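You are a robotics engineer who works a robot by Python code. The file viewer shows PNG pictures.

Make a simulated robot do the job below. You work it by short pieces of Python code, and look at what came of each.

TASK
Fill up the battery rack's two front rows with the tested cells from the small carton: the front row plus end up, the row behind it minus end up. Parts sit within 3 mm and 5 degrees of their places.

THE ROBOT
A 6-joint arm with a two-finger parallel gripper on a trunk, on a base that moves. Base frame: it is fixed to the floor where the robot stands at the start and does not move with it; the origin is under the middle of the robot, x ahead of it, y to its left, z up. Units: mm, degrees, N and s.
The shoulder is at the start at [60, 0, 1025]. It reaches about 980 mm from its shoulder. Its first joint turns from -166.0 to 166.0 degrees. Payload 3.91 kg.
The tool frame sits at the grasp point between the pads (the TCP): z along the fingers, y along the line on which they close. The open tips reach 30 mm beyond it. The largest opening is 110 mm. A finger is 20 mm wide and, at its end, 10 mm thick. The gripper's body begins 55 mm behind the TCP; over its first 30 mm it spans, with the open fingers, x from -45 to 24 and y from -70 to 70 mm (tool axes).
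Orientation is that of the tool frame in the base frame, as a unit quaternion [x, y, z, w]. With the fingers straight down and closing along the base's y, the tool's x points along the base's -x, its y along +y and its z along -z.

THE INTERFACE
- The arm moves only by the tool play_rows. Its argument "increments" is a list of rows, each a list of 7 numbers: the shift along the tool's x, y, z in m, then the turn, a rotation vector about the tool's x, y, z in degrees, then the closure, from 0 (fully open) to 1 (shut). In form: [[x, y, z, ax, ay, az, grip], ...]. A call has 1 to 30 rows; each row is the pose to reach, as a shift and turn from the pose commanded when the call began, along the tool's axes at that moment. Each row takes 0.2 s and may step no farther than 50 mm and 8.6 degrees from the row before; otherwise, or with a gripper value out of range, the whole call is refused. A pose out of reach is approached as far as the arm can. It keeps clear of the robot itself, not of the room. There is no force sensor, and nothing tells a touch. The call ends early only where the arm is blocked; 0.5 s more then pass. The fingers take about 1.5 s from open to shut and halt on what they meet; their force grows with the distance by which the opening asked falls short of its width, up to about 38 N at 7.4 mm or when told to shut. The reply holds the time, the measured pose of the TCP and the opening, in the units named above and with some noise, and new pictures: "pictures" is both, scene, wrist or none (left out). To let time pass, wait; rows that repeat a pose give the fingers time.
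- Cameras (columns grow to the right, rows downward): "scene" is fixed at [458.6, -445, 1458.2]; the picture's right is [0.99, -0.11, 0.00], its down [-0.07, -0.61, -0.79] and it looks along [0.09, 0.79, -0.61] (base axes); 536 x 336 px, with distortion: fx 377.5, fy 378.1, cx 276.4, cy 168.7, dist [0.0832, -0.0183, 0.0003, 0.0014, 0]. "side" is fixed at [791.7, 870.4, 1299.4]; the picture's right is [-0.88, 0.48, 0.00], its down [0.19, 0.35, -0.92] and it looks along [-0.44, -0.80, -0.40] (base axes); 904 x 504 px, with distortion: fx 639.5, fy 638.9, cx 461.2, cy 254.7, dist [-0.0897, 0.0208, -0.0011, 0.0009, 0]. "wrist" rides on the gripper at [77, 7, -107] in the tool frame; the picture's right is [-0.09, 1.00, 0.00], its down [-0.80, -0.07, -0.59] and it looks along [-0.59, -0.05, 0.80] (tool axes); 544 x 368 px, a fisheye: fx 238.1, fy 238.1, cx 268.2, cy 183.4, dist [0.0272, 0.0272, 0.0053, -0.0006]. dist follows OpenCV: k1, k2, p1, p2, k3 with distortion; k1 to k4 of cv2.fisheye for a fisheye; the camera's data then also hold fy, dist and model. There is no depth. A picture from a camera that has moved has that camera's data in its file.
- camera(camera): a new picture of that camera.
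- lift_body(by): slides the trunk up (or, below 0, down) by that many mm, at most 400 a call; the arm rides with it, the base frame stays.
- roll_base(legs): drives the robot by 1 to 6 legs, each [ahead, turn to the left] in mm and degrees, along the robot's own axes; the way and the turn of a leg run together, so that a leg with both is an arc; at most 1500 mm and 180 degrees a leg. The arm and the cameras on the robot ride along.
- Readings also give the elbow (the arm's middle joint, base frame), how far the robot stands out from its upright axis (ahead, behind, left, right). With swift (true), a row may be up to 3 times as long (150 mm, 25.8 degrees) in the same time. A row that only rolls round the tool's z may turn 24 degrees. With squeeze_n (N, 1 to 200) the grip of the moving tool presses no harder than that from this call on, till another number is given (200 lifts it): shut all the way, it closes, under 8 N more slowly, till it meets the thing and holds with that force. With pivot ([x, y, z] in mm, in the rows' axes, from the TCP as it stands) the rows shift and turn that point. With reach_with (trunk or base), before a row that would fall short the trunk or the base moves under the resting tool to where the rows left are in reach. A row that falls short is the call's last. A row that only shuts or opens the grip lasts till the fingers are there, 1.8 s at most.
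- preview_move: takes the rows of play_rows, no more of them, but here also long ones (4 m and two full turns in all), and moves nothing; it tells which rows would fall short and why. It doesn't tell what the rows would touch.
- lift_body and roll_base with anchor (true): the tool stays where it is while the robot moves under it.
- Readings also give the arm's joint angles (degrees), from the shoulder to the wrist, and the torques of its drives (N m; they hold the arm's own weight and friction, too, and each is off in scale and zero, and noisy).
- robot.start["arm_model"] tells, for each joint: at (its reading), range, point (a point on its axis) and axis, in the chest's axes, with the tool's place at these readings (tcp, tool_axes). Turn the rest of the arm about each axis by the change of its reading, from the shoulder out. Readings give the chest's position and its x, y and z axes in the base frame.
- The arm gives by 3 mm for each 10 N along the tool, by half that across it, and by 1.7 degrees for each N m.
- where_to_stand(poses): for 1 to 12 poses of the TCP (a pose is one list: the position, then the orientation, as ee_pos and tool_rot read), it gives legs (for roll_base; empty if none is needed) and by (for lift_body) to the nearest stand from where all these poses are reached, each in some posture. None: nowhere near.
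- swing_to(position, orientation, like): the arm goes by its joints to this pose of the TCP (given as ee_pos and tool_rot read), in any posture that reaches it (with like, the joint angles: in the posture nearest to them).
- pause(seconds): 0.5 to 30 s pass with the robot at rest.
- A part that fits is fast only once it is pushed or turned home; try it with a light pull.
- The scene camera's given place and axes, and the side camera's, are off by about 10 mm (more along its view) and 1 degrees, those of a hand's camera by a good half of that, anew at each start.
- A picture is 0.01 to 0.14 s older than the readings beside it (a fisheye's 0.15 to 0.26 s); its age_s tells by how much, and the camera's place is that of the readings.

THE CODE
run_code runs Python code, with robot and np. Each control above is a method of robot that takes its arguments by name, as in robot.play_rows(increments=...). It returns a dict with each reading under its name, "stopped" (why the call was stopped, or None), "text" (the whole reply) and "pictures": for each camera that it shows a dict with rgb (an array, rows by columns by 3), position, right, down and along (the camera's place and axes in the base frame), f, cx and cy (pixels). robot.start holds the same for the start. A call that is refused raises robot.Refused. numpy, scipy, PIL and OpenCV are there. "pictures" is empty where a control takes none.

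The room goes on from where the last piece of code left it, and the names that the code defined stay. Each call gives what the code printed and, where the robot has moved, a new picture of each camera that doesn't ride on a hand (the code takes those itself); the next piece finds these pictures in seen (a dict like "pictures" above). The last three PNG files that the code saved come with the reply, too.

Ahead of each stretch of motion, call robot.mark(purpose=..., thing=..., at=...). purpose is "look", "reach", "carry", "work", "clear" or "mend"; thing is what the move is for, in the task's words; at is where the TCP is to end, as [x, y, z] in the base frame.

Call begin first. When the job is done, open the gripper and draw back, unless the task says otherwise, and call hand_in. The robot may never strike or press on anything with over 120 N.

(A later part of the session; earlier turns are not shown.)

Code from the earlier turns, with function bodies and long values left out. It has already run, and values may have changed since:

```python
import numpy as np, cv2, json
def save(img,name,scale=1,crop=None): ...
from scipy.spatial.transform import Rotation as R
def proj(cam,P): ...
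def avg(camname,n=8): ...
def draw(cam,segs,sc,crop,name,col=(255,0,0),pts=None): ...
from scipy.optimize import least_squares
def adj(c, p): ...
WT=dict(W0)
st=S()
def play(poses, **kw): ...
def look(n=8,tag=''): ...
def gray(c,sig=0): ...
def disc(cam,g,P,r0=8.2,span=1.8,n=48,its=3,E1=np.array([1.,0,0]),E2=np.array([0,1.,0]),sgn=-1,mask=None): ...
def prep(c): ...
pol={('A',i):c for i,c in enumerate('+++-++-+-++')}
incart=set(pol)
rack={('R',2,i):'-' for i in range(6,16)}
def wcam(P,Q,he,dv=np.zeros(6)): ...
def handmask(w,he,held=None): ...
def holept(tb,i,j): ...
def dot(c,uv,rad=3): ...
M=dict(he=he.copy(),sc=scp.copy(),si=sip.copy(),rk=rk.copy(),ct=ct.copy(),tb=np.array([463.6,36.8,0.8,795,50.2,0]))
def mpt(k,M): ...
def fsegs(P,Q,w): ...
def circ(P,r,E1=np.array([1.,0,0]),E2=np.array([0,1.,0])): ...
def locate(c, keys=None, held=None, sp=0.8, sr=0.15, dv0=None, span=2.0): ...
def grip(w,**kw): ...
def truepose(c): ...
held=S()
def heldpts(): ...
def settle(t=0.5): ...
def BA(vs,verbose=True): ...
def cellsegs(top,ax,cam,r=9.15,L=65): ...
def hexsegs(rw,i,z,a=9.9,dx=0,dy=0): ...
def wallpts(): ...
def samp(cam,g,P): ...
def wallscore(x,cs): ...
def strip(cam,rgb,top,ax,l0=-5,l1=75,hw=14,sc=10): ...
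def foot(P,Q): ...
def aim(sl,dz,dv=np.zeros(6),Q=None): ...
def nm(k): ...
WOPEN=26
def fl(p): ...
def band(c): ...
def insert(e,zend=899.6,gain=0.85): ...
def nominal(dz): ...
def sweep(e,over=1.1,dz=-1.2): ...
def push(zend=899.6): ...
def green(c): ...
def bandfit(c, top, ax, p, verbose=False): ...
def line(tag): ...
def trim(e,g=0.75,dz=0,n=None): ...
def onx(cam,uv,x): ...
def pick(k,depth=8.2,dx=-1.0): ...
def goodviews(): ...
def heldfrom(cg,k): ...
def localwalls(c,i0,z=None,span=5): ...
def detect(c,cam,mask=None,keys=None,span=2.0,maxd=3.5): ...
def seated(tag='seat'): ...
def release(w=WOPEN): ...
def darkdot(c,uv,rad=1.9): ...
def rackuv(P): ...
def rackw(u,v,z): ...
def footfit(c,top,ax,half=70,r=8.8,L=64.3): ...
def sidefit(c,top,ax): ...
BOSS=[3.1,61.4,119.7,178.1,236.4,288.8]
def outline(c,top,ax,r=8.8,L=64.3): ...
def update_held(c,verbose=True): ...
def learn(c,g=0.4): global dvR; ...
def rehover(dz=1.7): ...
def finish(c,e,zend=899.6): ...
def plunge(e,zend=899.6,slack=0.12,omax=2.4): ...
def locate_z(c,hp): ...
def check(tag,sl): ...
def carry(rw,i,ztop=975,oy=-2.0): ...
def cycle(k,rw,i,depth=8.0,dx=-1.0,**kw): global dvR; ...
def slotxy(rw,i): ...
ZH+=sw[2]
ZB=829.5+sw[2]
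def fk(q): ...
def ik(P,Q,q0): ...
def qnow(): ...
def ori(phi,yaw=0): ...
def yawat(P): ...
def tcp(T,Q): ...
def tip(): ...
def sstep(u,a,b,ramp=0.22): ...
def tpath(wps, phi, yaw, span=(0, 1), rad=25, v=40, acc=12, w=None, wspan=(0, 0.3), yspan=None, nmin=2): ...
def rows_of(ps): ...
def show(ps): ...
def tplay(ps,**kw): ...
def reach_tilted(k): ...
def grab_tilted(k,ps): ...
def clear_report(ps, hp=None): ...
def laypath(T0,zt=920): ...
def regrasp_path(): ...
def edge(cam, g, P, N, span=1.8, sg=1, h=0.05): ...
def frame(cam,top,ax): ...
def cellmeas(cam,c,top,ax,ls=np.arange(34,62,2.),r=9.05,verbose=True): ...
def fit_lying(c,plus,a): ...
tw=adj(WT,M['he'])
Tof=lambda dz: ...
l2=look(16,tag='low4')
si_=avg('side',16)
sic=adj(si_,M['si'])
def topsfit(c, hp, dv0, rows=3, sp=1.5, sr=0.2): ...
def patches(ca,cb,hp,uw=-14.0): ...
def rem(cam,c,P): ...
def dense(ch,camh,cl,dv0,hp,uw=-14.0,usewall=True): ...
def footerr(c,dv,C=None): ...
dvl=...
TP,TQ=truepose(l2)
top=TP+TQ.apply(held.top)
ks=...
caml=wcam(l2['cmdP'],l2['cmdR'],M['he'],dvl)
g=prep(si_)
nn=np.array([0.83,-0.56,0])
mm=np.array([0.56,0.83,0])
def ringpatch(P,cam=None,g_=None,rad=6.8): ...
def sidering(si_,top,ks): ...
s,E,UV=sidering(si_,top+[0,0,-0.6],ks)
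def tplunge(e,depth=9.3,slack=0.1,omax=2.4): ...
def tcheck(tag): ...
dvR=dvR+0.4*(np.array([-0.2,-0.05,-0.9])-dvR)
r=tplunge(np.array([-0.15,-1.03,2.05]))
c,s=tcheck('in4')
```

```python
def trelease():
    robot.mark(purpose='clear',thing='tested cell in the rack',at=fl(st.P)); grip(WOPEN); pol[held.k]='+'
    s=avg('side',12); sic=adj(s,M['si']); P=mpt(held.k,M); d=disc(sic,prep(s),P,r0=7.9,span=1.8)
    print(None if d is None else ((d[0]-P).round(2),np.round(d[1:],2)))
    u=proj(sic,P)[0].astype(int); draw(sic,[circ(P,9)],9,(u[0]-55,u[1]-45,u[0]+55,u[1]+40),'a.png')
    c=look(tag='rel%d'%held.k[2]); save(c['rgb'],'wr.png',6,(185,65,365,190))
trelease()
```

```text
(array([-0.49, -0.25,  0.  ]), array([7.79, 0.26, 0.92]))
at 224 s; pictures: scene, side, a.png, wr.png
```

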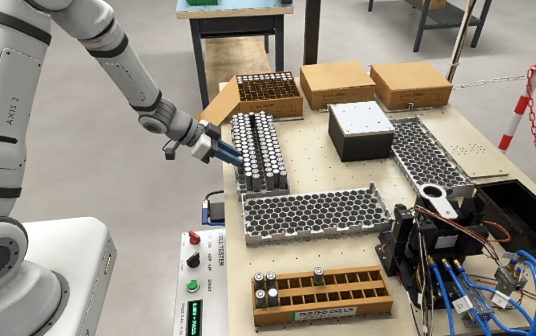

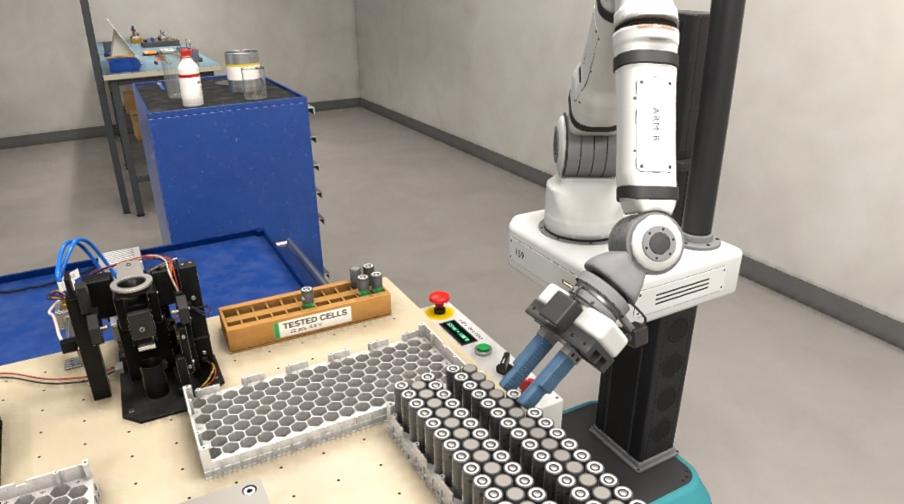

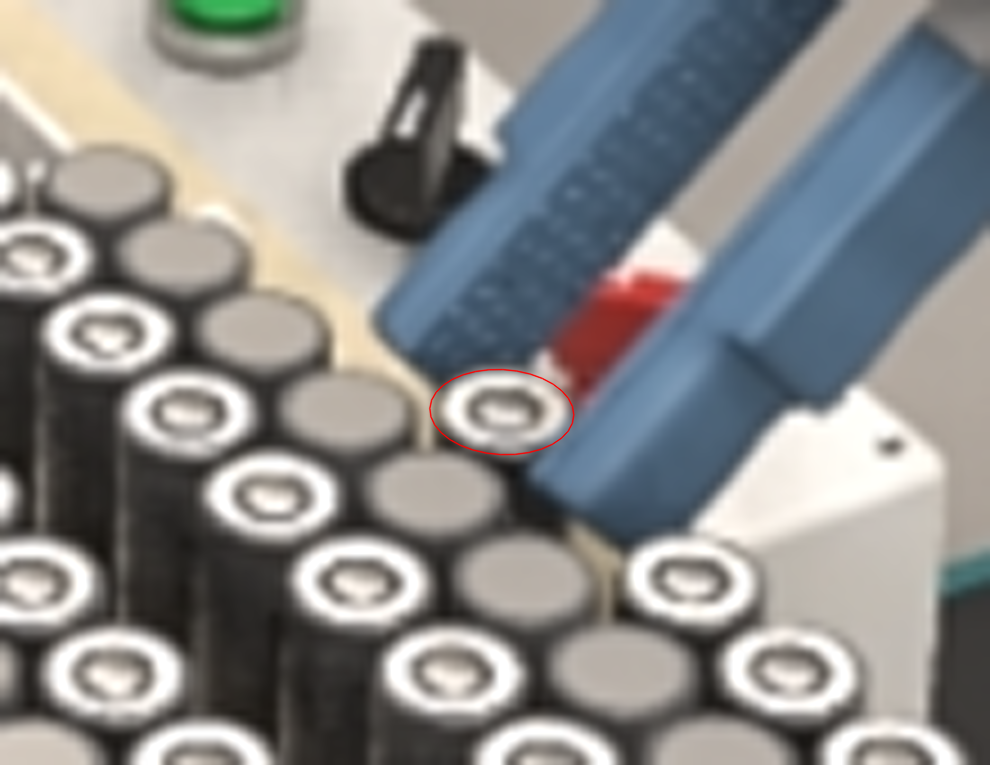

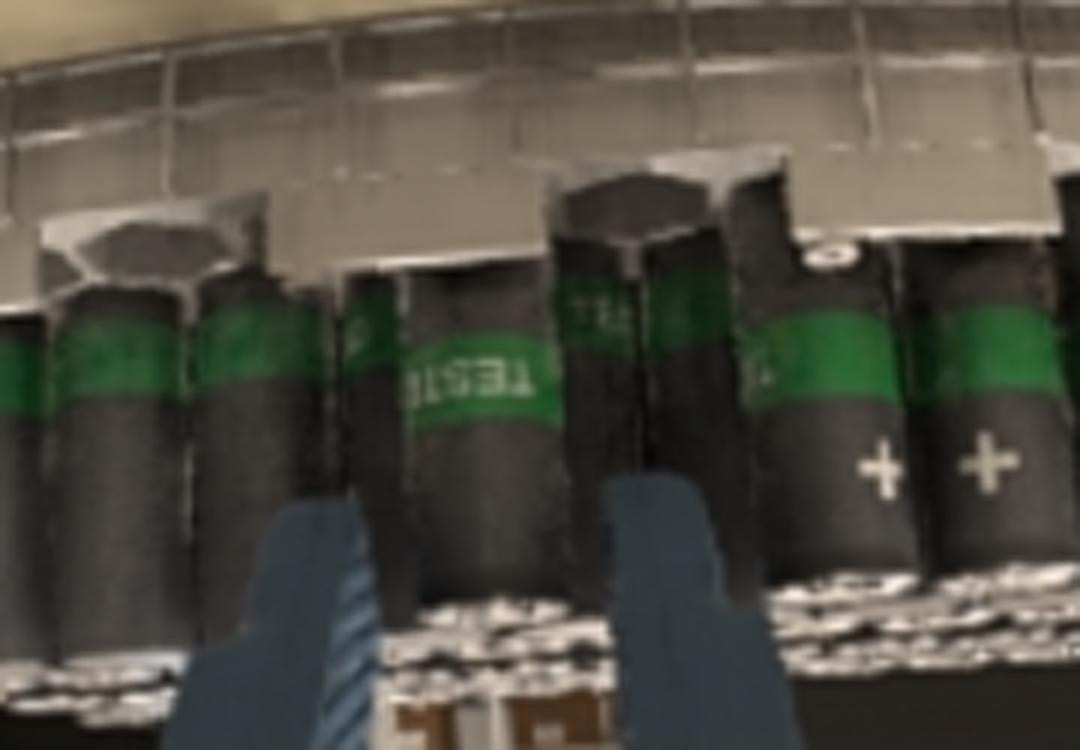

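```python
rack[held.k]='+'
def clear_report(ps,hp=None):
    pts=[(x,y,z) for x in (-21.5,21.5) for y in np.linspace(-58,58,30) for z in (-55,-70)]+[(x,y,-55) for x in np.linspace(-21,21,9) for y in (-58,58)]+[(x,y,z) for x in (-45,-24) for y in np.linspace(-25,25,11) for z in (-70,-90,-115)]
    out=[]
    for p in ps:
        w=max(p[2],18)
        fg=[(x,sg*(w/2+y),z) for sg in(-1,1) for x in(-10,0,10) for z,ys in [(30,(0,10)),(20,(0,10)),(8,(0,17)),(0,(0,17)),(-10,(0,17)),(-20,(0,17)),(-30,(0,17)),(-40,(0,17))] for y in ys]
        X=p[0]+p[1].apply(np.array(pts+fg,float)); res=[]
        for Y in [X]+([p[0]+p[1].apply(hp)] if hp is not None else []):
            dd=lambda ks:min([np.hypot(np.maximum(np.linalg.norm(Y[:,:2]-mpt(k,M)[:2],axis=1)-9.1,0),np.maximum(Y[:,2]-mpt(k,M)[2],0)).min() for k in ks]+[999])
            box=lambda lo,hi:np.linalg.norm(np.maximum(np.maximum(np.array(lo)-Y,Y-np.array(hi)),0),axis=1).min()
            res+=[dd(incart),dd([k for k in rack if k[1]<=3]),box([458,-55,800],[715,26,837.5]),box([452,137,800],[760,280,832])]
        out.append(res)
    return np.array(out).round(1)
k=('B',1); Pc=mpt(k,M); Tg=Pc+[0,0,-12]; T0=tip(); print(T0,Pc)
pa=tpath([[T0[0]-3,T0[1],905],[Tg[0],Tg[1],920],Pc+[0,0,18]],52,0,span=(0.1,0.88),rad=[22,30],v=40,acc=10)
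show(pa); incart.discard(k); print(clear_report(pa))
sv=(st.P.copy(),st.R,st.w,st.phi,st.yaw); st.P,st.R,st.w,st.phi,st.yaw=pa[-1]
pb=tpath([Tg+[0.2,-0.3,0.3]],52,0,v=14,acc=9); print(clear_report(pb)); st.P,st.R,st.w,st.phi,st.yaw=sv; incart.add(k)
```

```text
[457.995 375.612 863.011] [496.322 -32.758 868.221]
[458. 376. 867.] -50 1.1 q [-60.  33. 124. -99.  42. 149.]
[457. 376. 876.] -50 1.1 q [-60.  31. 124. -98.  41. 147.]
[456. 375. 890.] -49 1.1 q [-59.  29. 124. -95.  40. 143.]
[456. 363. 904.] -46 1.1 q [-58.  26. 124. -90.  37. 136.]
[459. 338. 906.] -41 1.0 q [-54.  23. 126. -83.  32. 127.]
[462. 309. 907.] -33 0.9 q [-48.  20. 126. -68.  26. 108.]
[465. 280. 909.] -25 0.8 q [-42.  18. 125. -44.  24.  81.]
[468. 250. 910.] -17 0.7 q [-36.  17. 123. -22.  27.  55.]
[471. 221. 911.] -9 0.7 q [-31.  18. 120.  -8.  34.  37.]
[474. 192. 912.] -1 0.6 q [-25.  20. 117.  -1.  42.  25.]
[477. 163. 913.] 7 0.5 q [-20.  22. 113.   3.  51.  18.]
[479. 134. 914.] 15 0.4 q [-16.  25. 109.   4.  60.  13.]
[482. 104. 915.] 23 0.3 q [-11.  29. 104.   5.  69.   9.]
[485.  75. 916.] 31 0.2 q [-8. 33. 99.  4. 78.  6.]
[488.  46. 917.] 39 0.1 q [-5. 38. 94.  3. 87.  3.]
[491.  17. 918.] 45 0.1 q [-2. 42. 89.  1. 94.  1.]
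[494.  -8. 919.] 50 0.0 q [ 1. 45. 86. -1. 99. -1.]
[496. -26. 912.] 52 0.0 q [  2.  47.  84.  -2. 101.  -2.]
[496. -32. 899.] 52 0.0 q [  3.  48.  84.  -2. 100.  -2.]
[496. -33. 890.] 52 0.0 q [ 3. 49. 84. -2. 99. -2.]
[496. -33. 886.] 52 0.0 q [ 3. 49. 84. -2. 99. -2.]
every row is in reach
[[318.5   3.3 307.9  77.4]
 [320.3   5.2 310.1  80.9]
 [322.9  14.5 313.8  87.7]
 [315.2  28.2 308.2  88.3]
 [293.1  32.  288.1  76.3]
 [267.7  35.8 265.4  70.2]
 [243.   37.2 239.9  72.2]
 [217.2  47.6 212.9  74.6]
 [190.   63.1 186.4  77. ]
 [162.5  85.6 161.   79.5]
 [134.9 111.4 135.9  79.7]
 [107.9 138.6 112.4  79.4]
 [ 81.7 166.4  92.2  79.7]
 [ 58.8 193.5  78.   88. ]
 [ 44.3 219.7  73.4 104.2]
 [ 43.1 244.1  73.6 125.2]
 [ 43.3 266.1  73.7 145.5]
 [ 35.8 280.1  66.2 155.9]
 [ 23.4 282.6  53.4 150.9]
 [ 14.9 281.3  44.5 145.6]
 [ 11.5 280.6  40.8 143.2]]
[[  8.1 279.8  36.9 140.9]
 [  5.1 277.7  26.  134.6]
 [  4.  275.8  15.1 128.9]
 [  4.1 275.2  11.1 127.1]]
at 224 s; pictures: scene, side
```

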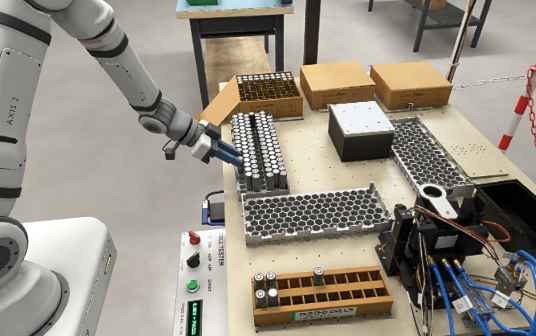

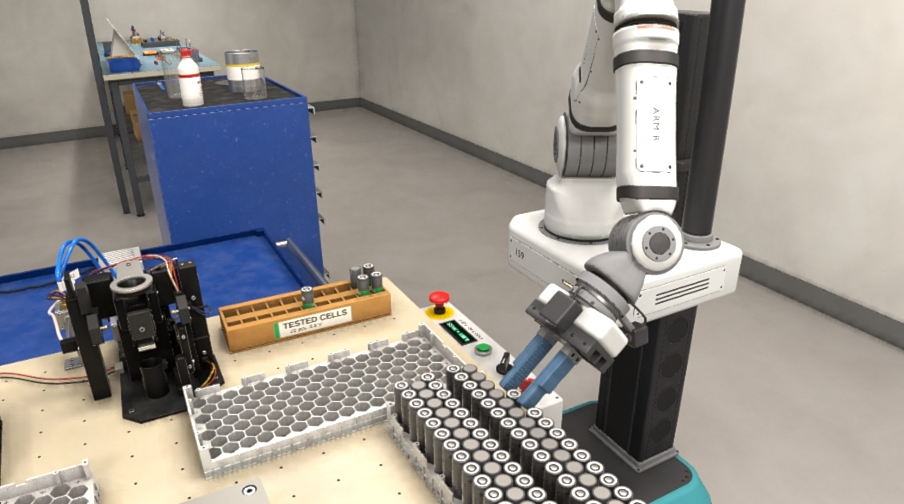

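```python
Pc,Tg,T0=reach_tilted(k)
pa=tpath([[T0[0]-3,T0[1],905],[Tg[0]+0.2,Tg[1]-0.3,925],Tg+[0.2,-0.3,0.3]],52,0,span=(0.1,0.8),rad=[22,30],v=40,acc=9)
incart.discard(k); cr=clear_report(pa); incart.add(k); print(len(pa),cr.min(0)); print([ (p[0]+p[1].apply([0,0,30.])).round(0).tolist()+[round(p[3])] for p in pa[-8:]])
assert cr.min()>3 and len(pa)<30
c=grab_tilted(k,pa); print(st.r['text']); save(c['rgb'],'wr.png',2)
```

```text
23 [ 4.1  3.3 11.1 71.9]
[[490.0, 30.0, 922.0, 45], [493.0, 1.0, 923.0, 50], [496.0, -25.0, 918.0, 52], [497.0, -33.0, 898.0, 52], [497.0, -33.0, 881.0, 52], [497.0, -33.0, 868.0, 52], [497.0, -33.0, 860.0, 52], [497.0, -33.0, 857.0, 52]]
tgripB1 dv [-0.28 -0.18 -0.5  -0.18 -0.1  -0.18] n 4 rms 0.19 ee-cmd [ 0.  -0.4  0.2] w 17.3
  top moved [-0.03 -0.66] held [ 9.62 -0.23 22.43] [-0.787  0.01   0.617] tip-top [ -0.02   0.2  -12.24]
clock: 230.1
ee_pos: [520.2, -33.5, 875.2]
tool_rot: [0.001, 0.9, 0.0, -0.437]
gripper_width: 17.3
joint angles: [3.1, 51.9, 0.0, 84.2, -2.3, 95.6, -2.1]
joint torques: [1.35, -24.94, 0.32, -5.33, 0.0, 0.85, -0.11]
elbow: [394.4, -18.6, 1242.2]
joints allow a turn about the tool's z of: [170.0, -170.0]
trunk travel left (down, up): [-450.0, 160.0]
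robot x, y, heading: [-2.0, -1.6, 0.0]
stands out: [737.0, 260.0, 263.0, 263.0]
chest position: [0.1, 0.9, 1025.0]
chest axes: [[1.0, 0.0, -0.0002], [0.0, 1.0, 0.0], [0.0002, 0.0, 1.0]]
at 230 s; pictures: scene, side, wr.png
```

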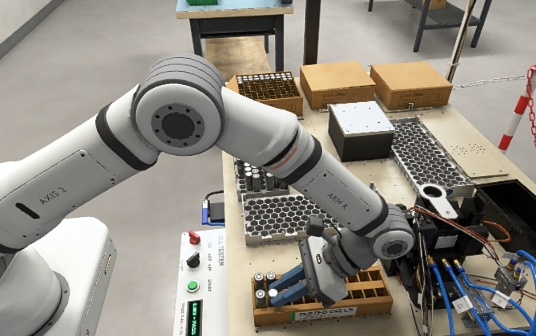

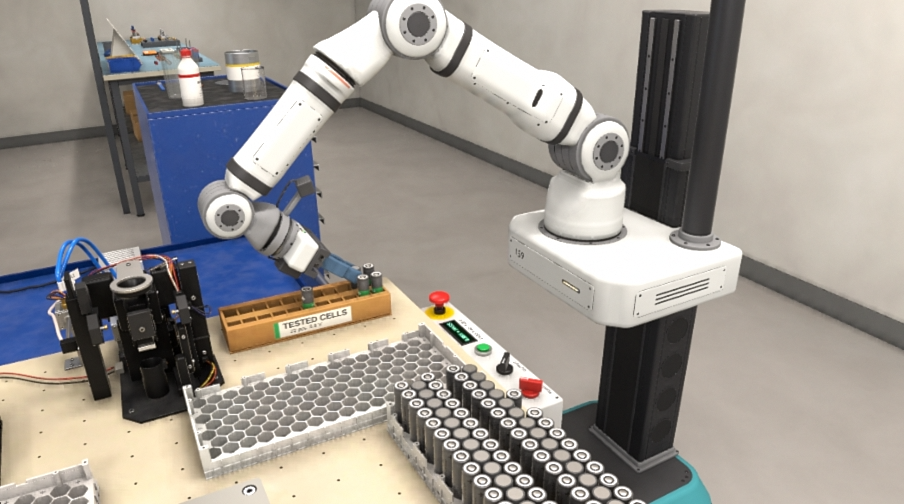

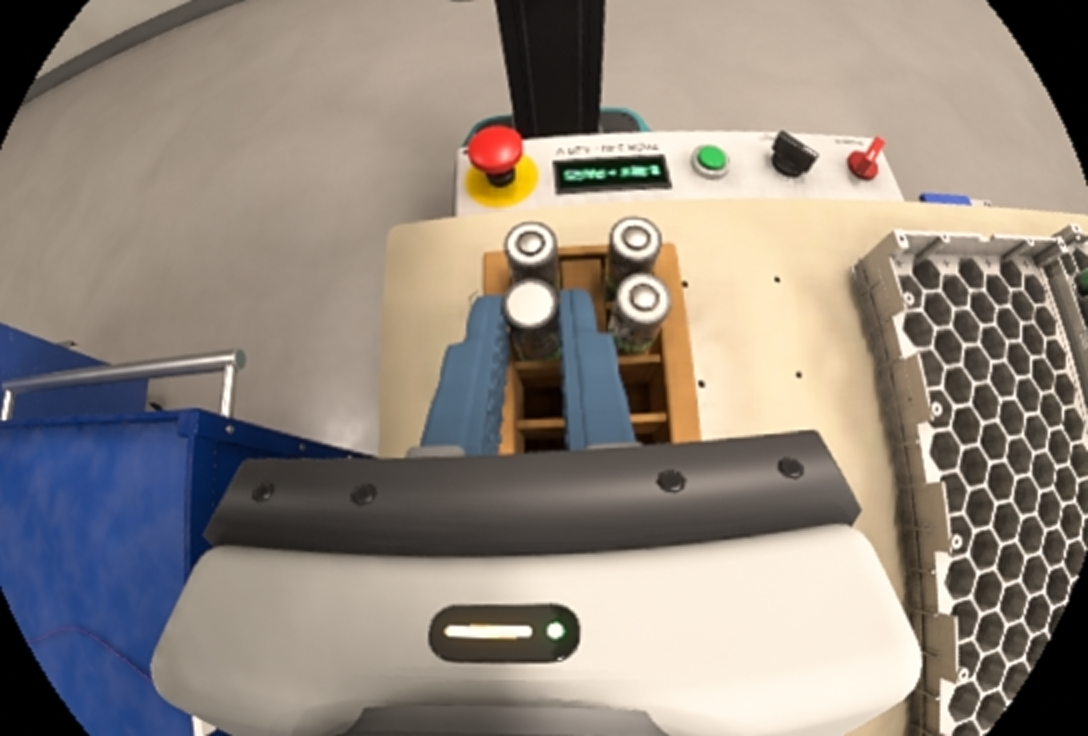

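```python
TL=np.array([520,87,810.2]); T0=tip()
ps=tpath([[T0[0],T0[1],932],[TL[0],TL[1],925],TL],-38,'plane',span=(0.24,0.9),yspan=(0.2,0.55),rad=[20,45],v=32,acc=9)
cr=clear_report(ps,heldpts()); print(len(ps)); print(cr[:,[0,2,3,4,6,7]]); show(ps)
```

```text
23
[[  8.1  13.  127.9   4.2   0.  160.3]
 [  8.1  17.4 130.1   4.2   0.  160.3]
 [  8.3  24.4 133.8   4.2   0.  160.3]
 [  9.7  34.  139.3   4.2   0.  160.3]
 [ 18.1  46.2 146.9   4.2   1.2 160.5]
 [ 31.9  61.1 157.5   4.4  16.1 161.8]
 [ 48.1  78.  170.7   7.4  32.5 162.7]
 [ 55.9  86.3 163.1  10.5  39.9 151.4]
 [ 56.3  86.4 149.4   8.7  39.1 135.5]
 [ 56.9  86.5 136.4  16.8  39.  119.7]
 [ 58.8  86.7 124.4  34.3  40.7 104.2]
 [ 63.8  86.8 113.4  52.9  47.9  89.6]
 [ 65.6  85.8 101.2  63.   57.1  74.8]
 [ 64.4  79.8  86.5  72.   63.7  59.8]
 [ 60.5  67.9  70.   70.   65.3  47.1]
 [ 55.4  54.9  53.9  65.7  62.6  38.7]
 [ 47.8  44.7  41.   64.5  54.8  33.6]
 [ 41.   38.6  34.   64.4  50.1  31.3]
 [ 24.   32.6  30.6  64.3  49.4  30.7]
 [ 13.2  30.8  28.4  64.3  49.4  30.7]
 [  9.2  29.8  26.7  64.3  49.4  30.7]
 [  7.3  28.3  25.7  64.3  49.4  30.7]
 [  7.1  26.4  25.6  64.3  49.4  30.7]]
[497. -33. 858.] 52 0.0 q [ 3. 52. 84. -2. 96. -2.]
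[497. -33. 863.] 52 0.0 q [ 3. 51. 84. -2. 97. -2.]
[497. -33. 870.] 52 0.0 q [ 3. 51. 84. -2. 97. -2.]
[497. -33. 879.] 52 0.0 q [ 3. 50. 84. -2. 98. -2.]
[497. -33. 892.] 52 -0.0 q [ 3. 49. 84. -2. 99. -2.]
[497. -33. 906.] 52 -0.4 q [  3.  47.  84.  -2. 100.  -2.]
[497. -31. 923.] 50 -1.0 q [  3.  45.  85.  -2. 100.  -2.]
[500. -17. 931.] 45 -0.9 q [ 2. 42. 87. -1. 96. -1.]
[503.   0. 930.] 38 -0.0 q [ 0. 38. 91. -0. 90. -0.]
[506.  17. 929.] 31 1.5 q [-2. 34. 95.  0. 82.  0.]
[510.  34. 928.] 23 3.7 q [-4. 30. 99.  0. 73.  0.]
[513.  51. 927.] 15 6.2 q [ -6.  27. 104.   0.  65.   0.]
[516.  67. 921.] 8 8.3 q [ -8.  24. 109.  -0.  55.  -0.]
[519.  79. 910.] 0 9.8 q [-10.  21. 114.  -0.  45.  -0.]
[520.  86. 894.] -7 10.5 q [-10.  20. 120.   0.  32.  -0.]
[520.  87. 877.] -15 10.6 q [-11.  20. 126.   0.  19.  -0.]
[520.  87. 860.] -23 10.6 q [-11.  20. 132.   0.   5.  -0.]
[520.  87. 845.] -30 10.6 q [-11.  22. 137.  -0.  -9.   0.]
[520.  87. 833.] -35 10.6 q [-11.  25. 140.  -0. -19.   0.]
[520.  87. 823.] -37 10.6 q [-11.  27. 142.  -0. -26.   0.]
[520.  87. 816.] -38 10.6 q [-11.  28. 142.  -0. -28.   0.]
[520.  87. 812.] -38 10.6 q [-11.  29. 142.  -0. -29.   0.]
[520.  87. 810.] -38 10.6 q [-11.  29. 142.  -0. -29.   0.]
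every row is in reach
at 230 s; pictures: scene, side
```

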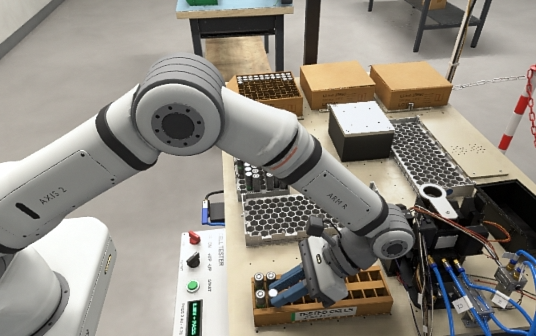

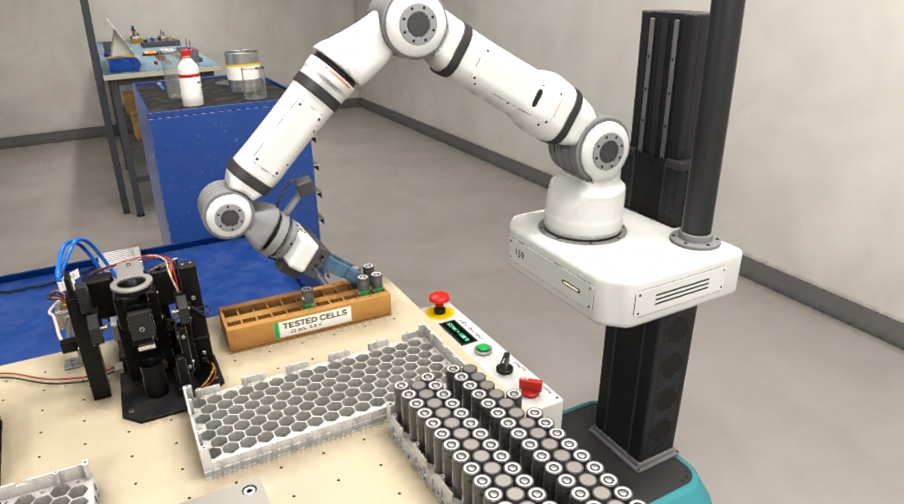

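```python
robot.mark(purpose='carry',thing='tested cell (minus end up), laid on the table to turn it over',at=fl(ps[-1][0]))
r=tplay(ps); print(r['text'])
si_=avg('side',6); sc_=avg('scene',6); sic=adj(si_,M['si']); scc=adj(sc_,M['sc'])
top=st.P+st.R.apply(held.top); ax=st.R.apply(held.ax); print(top,ax)
draw(sic,cellsegs(top,ax,sic),8,(270,280,420,370),'a.png'); draw(scc,cellsegs(top,ax,scc),10,(220,210,320,290),'b.png')
```

```text
clock: 235.1
ee_pos: [502.5, 85.2, 833.4]
tool_rot: [-0.087, 0.942, 0.029, 0.324]
gripper_width: 17.3
joint angles: [-10.9, 29.5, 0.0, 141.6, 0.3, -29.0, 0.0]
joint torques: [1.28, -16.11, 0.22, -2.49, -0.04, -0.81, -0.07]
elbow: [288.1, 44.7, 1355.5]
joints allow a turn about the tool's z of: [170.0, -170.0]
trunk travel left (down, up): [-450.0, 160.0]
robot x, y, heading: [-2.0, -1.6, 0.0]
stands out: [531.0, 260.0, 263.0, 263.0]
chest position: [0.0, 0.9, 1025.0]
chest axes: [[1.0, 0.0, -0.0001], [0.0, 1.0, 0.0], [0.0001, 0.0, 1.0]]
[508.013  84.507 810.245] [ 0.981  0.195 -0.002]
at 235 s; pictures: scene, side, a.png, b.png
```

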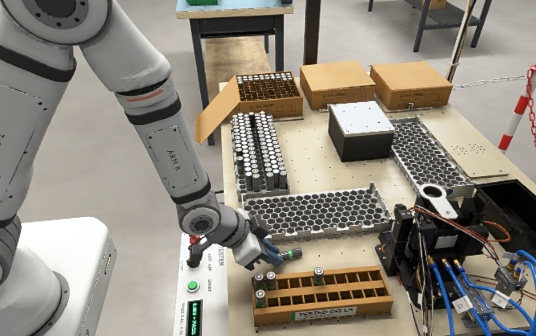

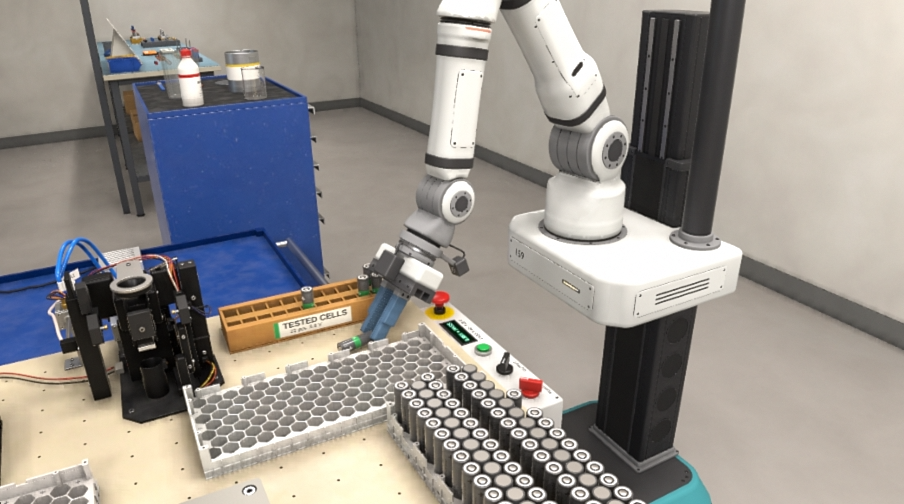

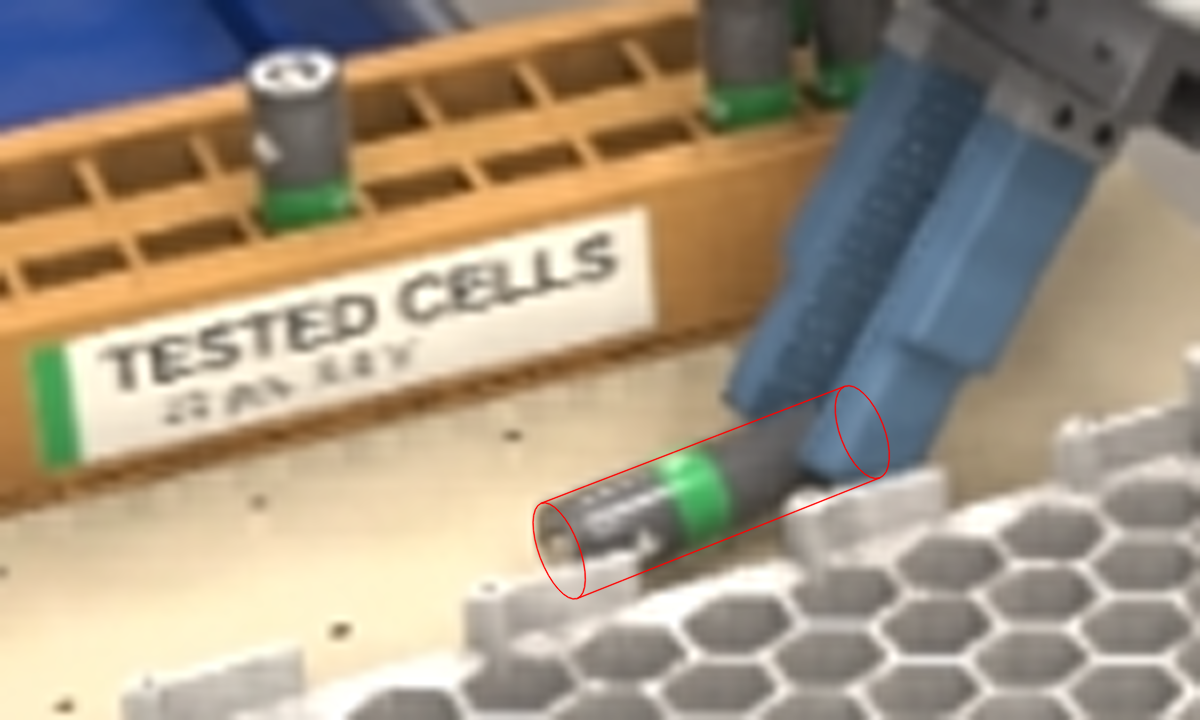

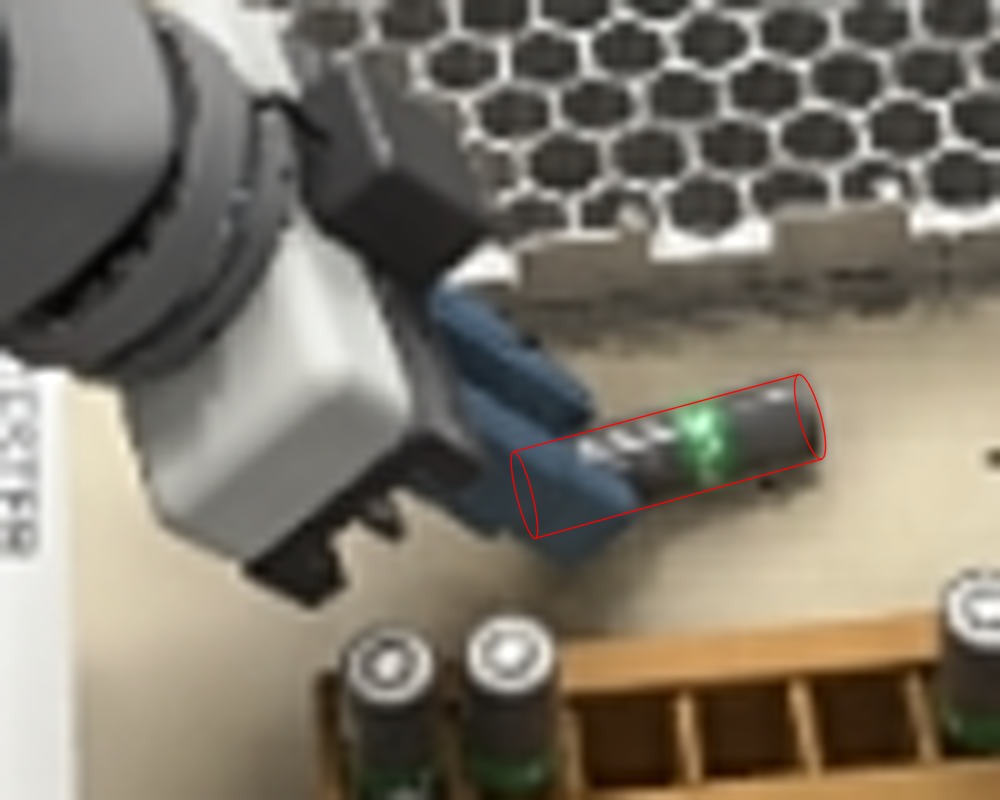

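```python
plus,a_,p2=regrasp_path(); plus=plus+0.9*a_
w0=st.w; st.w=27; p2=p2[:1]+tpath([plus-12.6*a_+[0,0,0.2]],40,st.yaw,span=(0,1)); st.w=w0
l=p2[-1]; robot.mark(purpose='reach',thing='tested cell lying on the table, at its plus end',at=fl(l[0]))
r=tplay(p2+[(l[0],l[1],9,l[3],l[4])]); print(r['text'])
g1=look(16,tag='grip1b'); cam=locate(g1); ht,ha,tp,ax=fit_lying(g1,plus,a_); print(ht.round(2),ha.round(4),(ht+65*ha).round(2),tp.round(2))
draw(cam,cellsegs(tp,ax,cam),6,(200,60,340,200),'wr.png'); o=cellmeas(tw,g1,ht,ha)
```

```text
clock: 239.4
ee_pos: [579.6, 98.7, 831.6]
tool_rot: [-0.086, 0.936, -0.032, -0.339]
gripper_width: 16.7
joint angles: [-10.7, 57.7, 0.0, 73.9, 0.0, 88.3, 0.2]
joint torques: [1.26, -26.87, 0.22, -5.65, -0.03, 0.51, -0.06]
elbow: [411.5, 66.7, 1206.8]
joints allow a turn about the tool's z of: [170.0, -170.0]
trunk travel left (down, up): [-450.0, 160.0]
robot x, y, heading: [-2.0, -1.6, 0.0]
stands out: [770.0, 260.0, 263.0, 263.0]
chest position: [0.0, 0.9, 1025.1]
chest axes: [[1.0, 0.0, -0.0001], [0.0, 1.0, -0.0001], [0.0001, 0.0001, 1.0]]
grip1b dv [-0.6  -0.12 -0.41 -0.14 -0.12 -0.16] n 7 rms 0.06 ee-cmd [ 0.3  0.6 -0.8] w 16.7
[-9.68 -0.13 21.59] [0.767 0.006 0.641] [40.18  0.27 63.29] [572.42  96.68 809.18]
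n [-0.04  1.    0.04]
s-1 med -0.34 str 49.9 [-0.3 -0.3 -0.4 -0.3 -0.4 -0.2 -0.3 -0.3 -0.4 -0.3 -0.5 -0.4 -0.5 -0.4]
s+1 med -0.38 str 38.8 [-0.2 -0.1 -0.1 -0.3 -0.5 -0.5 -0.4 -0.4 -0.4 -0.4 -0.4 -0.3 -0.4 -0.4]
b0 med 0.88 str 0.3 [0.8 1.  1.  1.  0.9 0.8 1.1 0.8 0.9 1.1 0.8 0.8 0.6]
b1 med 0.19 str 0.3 [0.2 0.2 0.3 0.1 0.2 0.1 0.2 0.2 0.2 0.  0.1 0.  0. ]
foot med 0.10 str 65.1 [-0.   0.   0.1  0.2  0.3  0.1  0.1  0.1  0.1  0.2  0.3  0.   0.1]
plus med -0.20 str 29.9 [-0.6 -0.5 -0.3 -0.2 -0.1 -0.1  0.1  0.2  0.1  0.2 -0.3 -0.6 -0.7]
at 239 s; pictures: scene, side, wr.png
```

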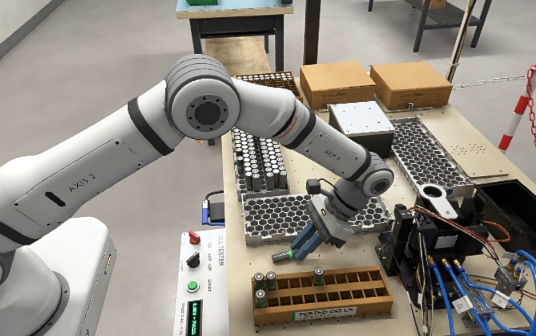

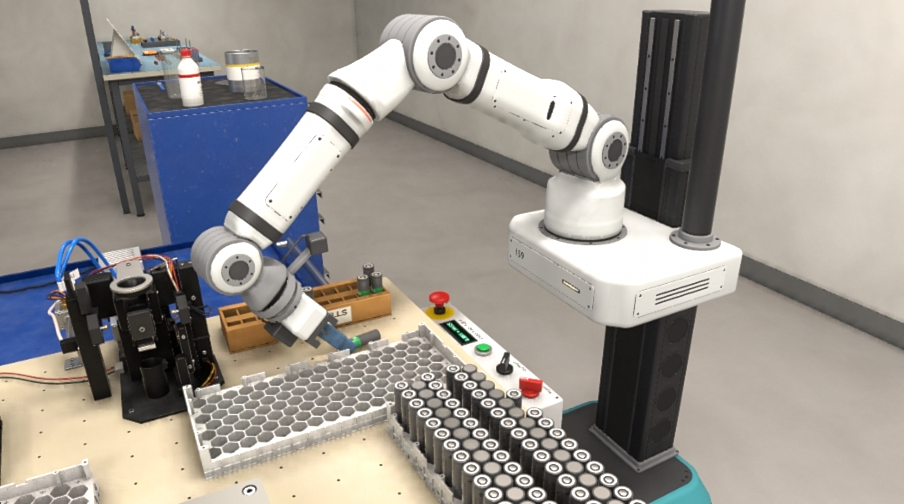

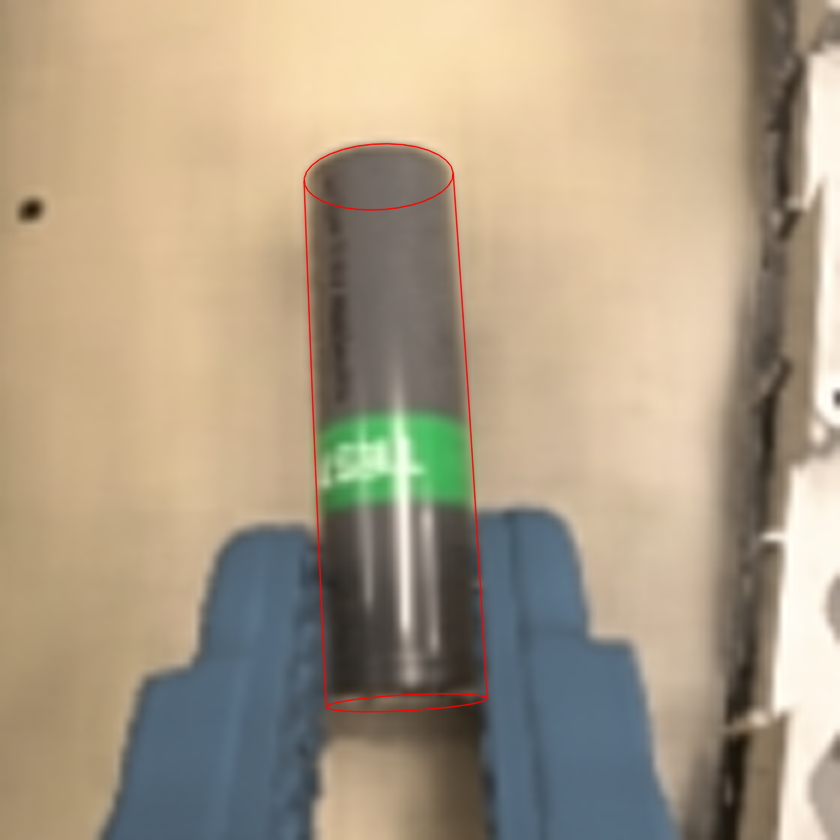

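```python
held.top,held.ax,held.pol=ht,ha,'+'; held.top0,held.ax0=ht.copy(),ha.copy(); ref1=o
rw,i=1,1; held.sl=slotxy(rw,i); held.k=('R',rw,i)
phi=least_squares(lambda p:ori(p[0],1.1).apply(held.ax)[:1],[-50]).x[0]; QF=ori(phi,1.1); print(phi,QF.apply(held.ax))
dvR=np.array([-0.1,0.3,-0.7]); Tof=lambda dz:aim(held.sl,dz,np.r_[dvR,0,0,0],Q=QF)+QF.apply([0,0,30.])
T0=tip(); TH=Tof(2.2)
ps=tpath([[T0[0],T0[1],935],[TH[0]-2,TH[1]-3,945],TH+[-0.8,-0.4,22],TH],phi,1.1,span=(0.12,0.72),yspan=(0.1,0.6),rad=[65,22,3],v=36,acc=8)
show(ps); print(np.c_[clear_report(ps,heldpts())[:,[1,5,7]],np.array([foot(p[0],p[1])+dvR-held.sl for p in ps]).round(1)])
```

```text
-50.09985426168421 [ 0.     0.006 -1.   ]
[560.  95. 812.] 40 10.6 q [-11.  58.  74.  -0.  89.  -0.]
[560.  95. 817.] 40 10.6 q [-11.  57.  74.  -0.  89.  -0.]
[560.  95. 826.] 40 10.6 q [-11.  56.  74.   0.  90.   0.]
[560.  95. 839.] 38 10.2 q [-11.  54.  75.   0.  89.   0.]
[560.  95. 855.] 34 9.3 q [-10.  50.  79.   1.  85.   1.]
[560.  95. 874.] 28 8.3 q [-10.  44.  84.   1.  79.   2.]
[559.  97. 896.] 20 7.3 q [-10.  38.  91.   1.  71.   3.]
[555. 107. 916.] 12 6.3 q [-12.  31.  97.   1.  63.   5.]
[547. 123. 930.] 4 5.3 q [-14.  26. 104.   1.  54.   8.]
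[537. 144. 937.] -4 4.2 q [-17.  21. 110.  -1.  45.  14.]
[527. 165. 938.] -12 3.2 q [-21.  17. 117.  -7.  35.  23.]
[517. 186. 939.] -20 2.2 q [-26.  14. 122. -19.  26.  39.]
[507. 207. 940.] -28 1.5 q [-31.  13. 127. -44.  20.  69.]
[498. 228. 941.] -36 1.1 q [-37.  13. 131. -77.  21. 106.]
[488. 249. 942.] -44 1.1 q [-43.  14. 134. -96.  27. 129.]
[478. 270. 943.] -48 1.1 q [ -48.   15.  135. -101.   33.  138.]
[468. 291. 944.] -50 1.1 q [ -51.   17.  134. -100.   37.  140.]
[459. 310. 938.] -50 1.1 q [-54.  18. 132. -98.  38. 141.]
[458. 315. 920.] -50 1.1 q [ -55.   21.  132. -101.   39.  145.]
[458. 315. 905.] -50 1.1 q [ -55.   23.  132. -103.   40.  149.]
[458. 316. 892.] -50 1.1 q [ -55.   25.  132. -106.   40.  151.]
[459. 316. 883.] -50 1.1 q [ -55.   27.  132. -107.   40.  153.]
[459. 316. 878.] -50 1.1 q [ -55.   27.  132. -108.   41.  155.]
[459. 316. 875.] -50 1.1 q [ -55.   28.  132. -109.   41.  155.]
every row is in reach
[[ 160.   193.4   31.    50.2 -231.3   -8.7]
 [ 160.9  193.4   31.    50.2 -231.3   -3. ]
 [ 162.8  193.3   31.    50.2 -231.2    6. ]
 [ 165.9  193.1   31.8   50.1 -230.8   16.9]
 [ 170.8  192.8   37.8   50.2 -230.1   28.9]
 [ 178.2  192.2   48.9   50.9 -228.9   42. ]
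 [ 182.8  188.6   55.4   51.5 -225.    57. ]
 [ 177.8  179.2   60.6   49.9 -214.4   71. ]
 [ 164.8  162.7   62.2   45.9 -196.8   78.9]
 [ 146.9  141.7   61.8   41.  -175.5   79.6]
 [ 127.1  119.5   59.4   36.4 -153.5   76.3]
 [ 108.4   97.6   57.3   32.5 -131.7   73.2]
 [  91.8   76.4   56.3   29.2 -110.1   70.9]
 [  78.6   56.2   56.2   26.2  -88.8   69.7]
 [  70.5   38.3   57.2   22.5  -67.7   69.5]
 [  67.3   26.3   58.5   16.7  -46.6   70.1]
 [  67.5   22.8   59.8    8.5  -25.5   71. ]
 [  63.    16.9   57.7    0.1   -6.7   65.2]
 [  46.2    1.8   44.1   -1.4   -1.7   47.3]
 [  31.7    1.8   33.3   -1.    -0.8   31.6]
 [  21.4    1.6   28.1   -0.6   -0.3   19.2]
 [  15.8    1.4   27.1   -0.3   -0.1   10.2]
 [  11.5    1.3   27.2   -0.1   -0.     4.6]
 [   9.8    1.2   27.2    0.     0.     2.2]]
at 239 s; pictures: scene, side
```

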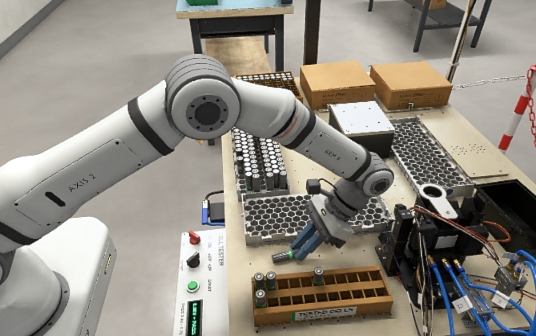

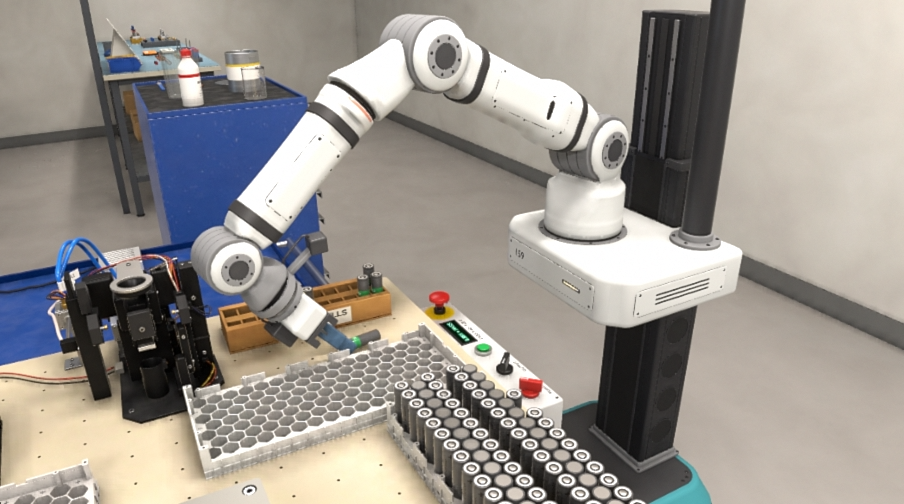

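```python
ps=tpath([[T0[0],T0[1],935],[TH[0]-5,TH[1]-2,948],TH+[-1.2,-0.2,20],TH],phi,1.1,span=(0.15,0.76),yspan=(0.1,0.55),rad=[65,20,3],v=33,acc=7)
q=qnow(); Qs=[]
for p in ps: q=ik(p[0],p[1],q); Qs.append(q)
print(len(ps),np.abs(np.diff(Qs,axis=0)).max(0).round(0),q.round(0)); cr=np.c_[clear_report(ps,heldpts())[:,[1,5,7]],np.array([foot(p[0],p[1])+dvR-held.sl for p in ps]).round(1)]; print(cr[-10:])
assert len(ps)<=30 and cr[:,1].min()>1.0 and robot.preview_move(increments=rows_of(ps))['text'].startswith('every row')
robot.mark(purpose='carry',thing='tested cell, plus end up, to the rack\'s front row',at=fl(aim(held.sl,-9,Q=QF)))
tplay(ps); settle(); print(st.r['text'])
l1=look(16,tag='low1'); si_=avg('side',16); sic=adj(si_,M['si']); sc_=avg('scene',16); scc=adj(sc_,M['sc'])
cam=wcam(st.P,st.R,M['he'],np.r_[dvR,0,0,0]); cam['rgb']=l1['rgb']
top=st.P+dvR+st.R.apply(held.top); ax=st.R.apply(held.ax)
draw(cam,[circ(rackw(-12.05,b,ZB),1.5) for b in BOSS]+[hexsegs(1,j,ZH) for j in (2,5)]+cellsegs(top,ax,cam),4,(160,30,544,210),'wr.png')
u=proj(sic,top+30*ax)[0].astype(int); draw(sic,cellsegs(top,ax,sic),9,(u[0]-55,u[1]-50,u[0]+55,u[1]+55),'a.png')
u=proj(scc,top+30*ax)[0].astype(int); draw(scc,cellsegs(top,ax,scc),14,(u[0]-35,u[1]-25,u[0]+35,u[1]+30),'b.png')
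```

```text
24 [ 6.  7.  7. 28. 10. 32.] [ -55.   28.  132. -109.   41.  155.]
[[ 73.4  40.7  59.3  14.3 -66.2  72.6]
 [ 70.2  29.7  60.6  10.2 -45.1  72.8]
 [ 70.8  25.3  62.5   4.  -24.1  73.8]
 [ 66.6  19.9  61.   -3.1  -4.9  68.1]
 [ 48.4   3.6  45.9  -3.1  -1.1  49. ]
 [ 33.1   2.7  34.2  -2.   -0.6  32.7]
 [ 22.2   2.1  28.4  -1.1  -0.2  19.9]
 [ 16.1   1.6  27.1  -0.5  -0.1  10.5]
 [ 11.6   1.3  27.2  -0.1  -0.    4.7]
 [  9.8   1.2  27.2   0.    0.    2.2]]
clock: 245.3
ee_pos: [437.0, 316.3, 893.4]
tool_rot: [-0.008, 0.907, 0.006, 0.422]
gripper_width: 16.7
joint angles: [-55.0, 28.0, 0.0, 132.1, -108.5, 40.6, 155.2]
joint torques: [1.45, -17.49, 0.3, -3.94, -0.23, 0.84, -0.1]
elbow: [188.7, 180.5, 1360.8]
trunk travel left (down, up): [-450.0, 160.0]
robot x, y, heading: [-2.0, -1.6, 0.0]
stands out: [466.0, 260.0, 372.0, 263.0]
chest position: [0.0, 0.9, 1025.0]
chest axes: [[1.0, 0.0, -0.0001], [0.0, 1.0, -0.0001], [0.0001, 0.0001, 1.0]]
at 245 s; pictures: scene, side, wr.png, a.png, b.png
```

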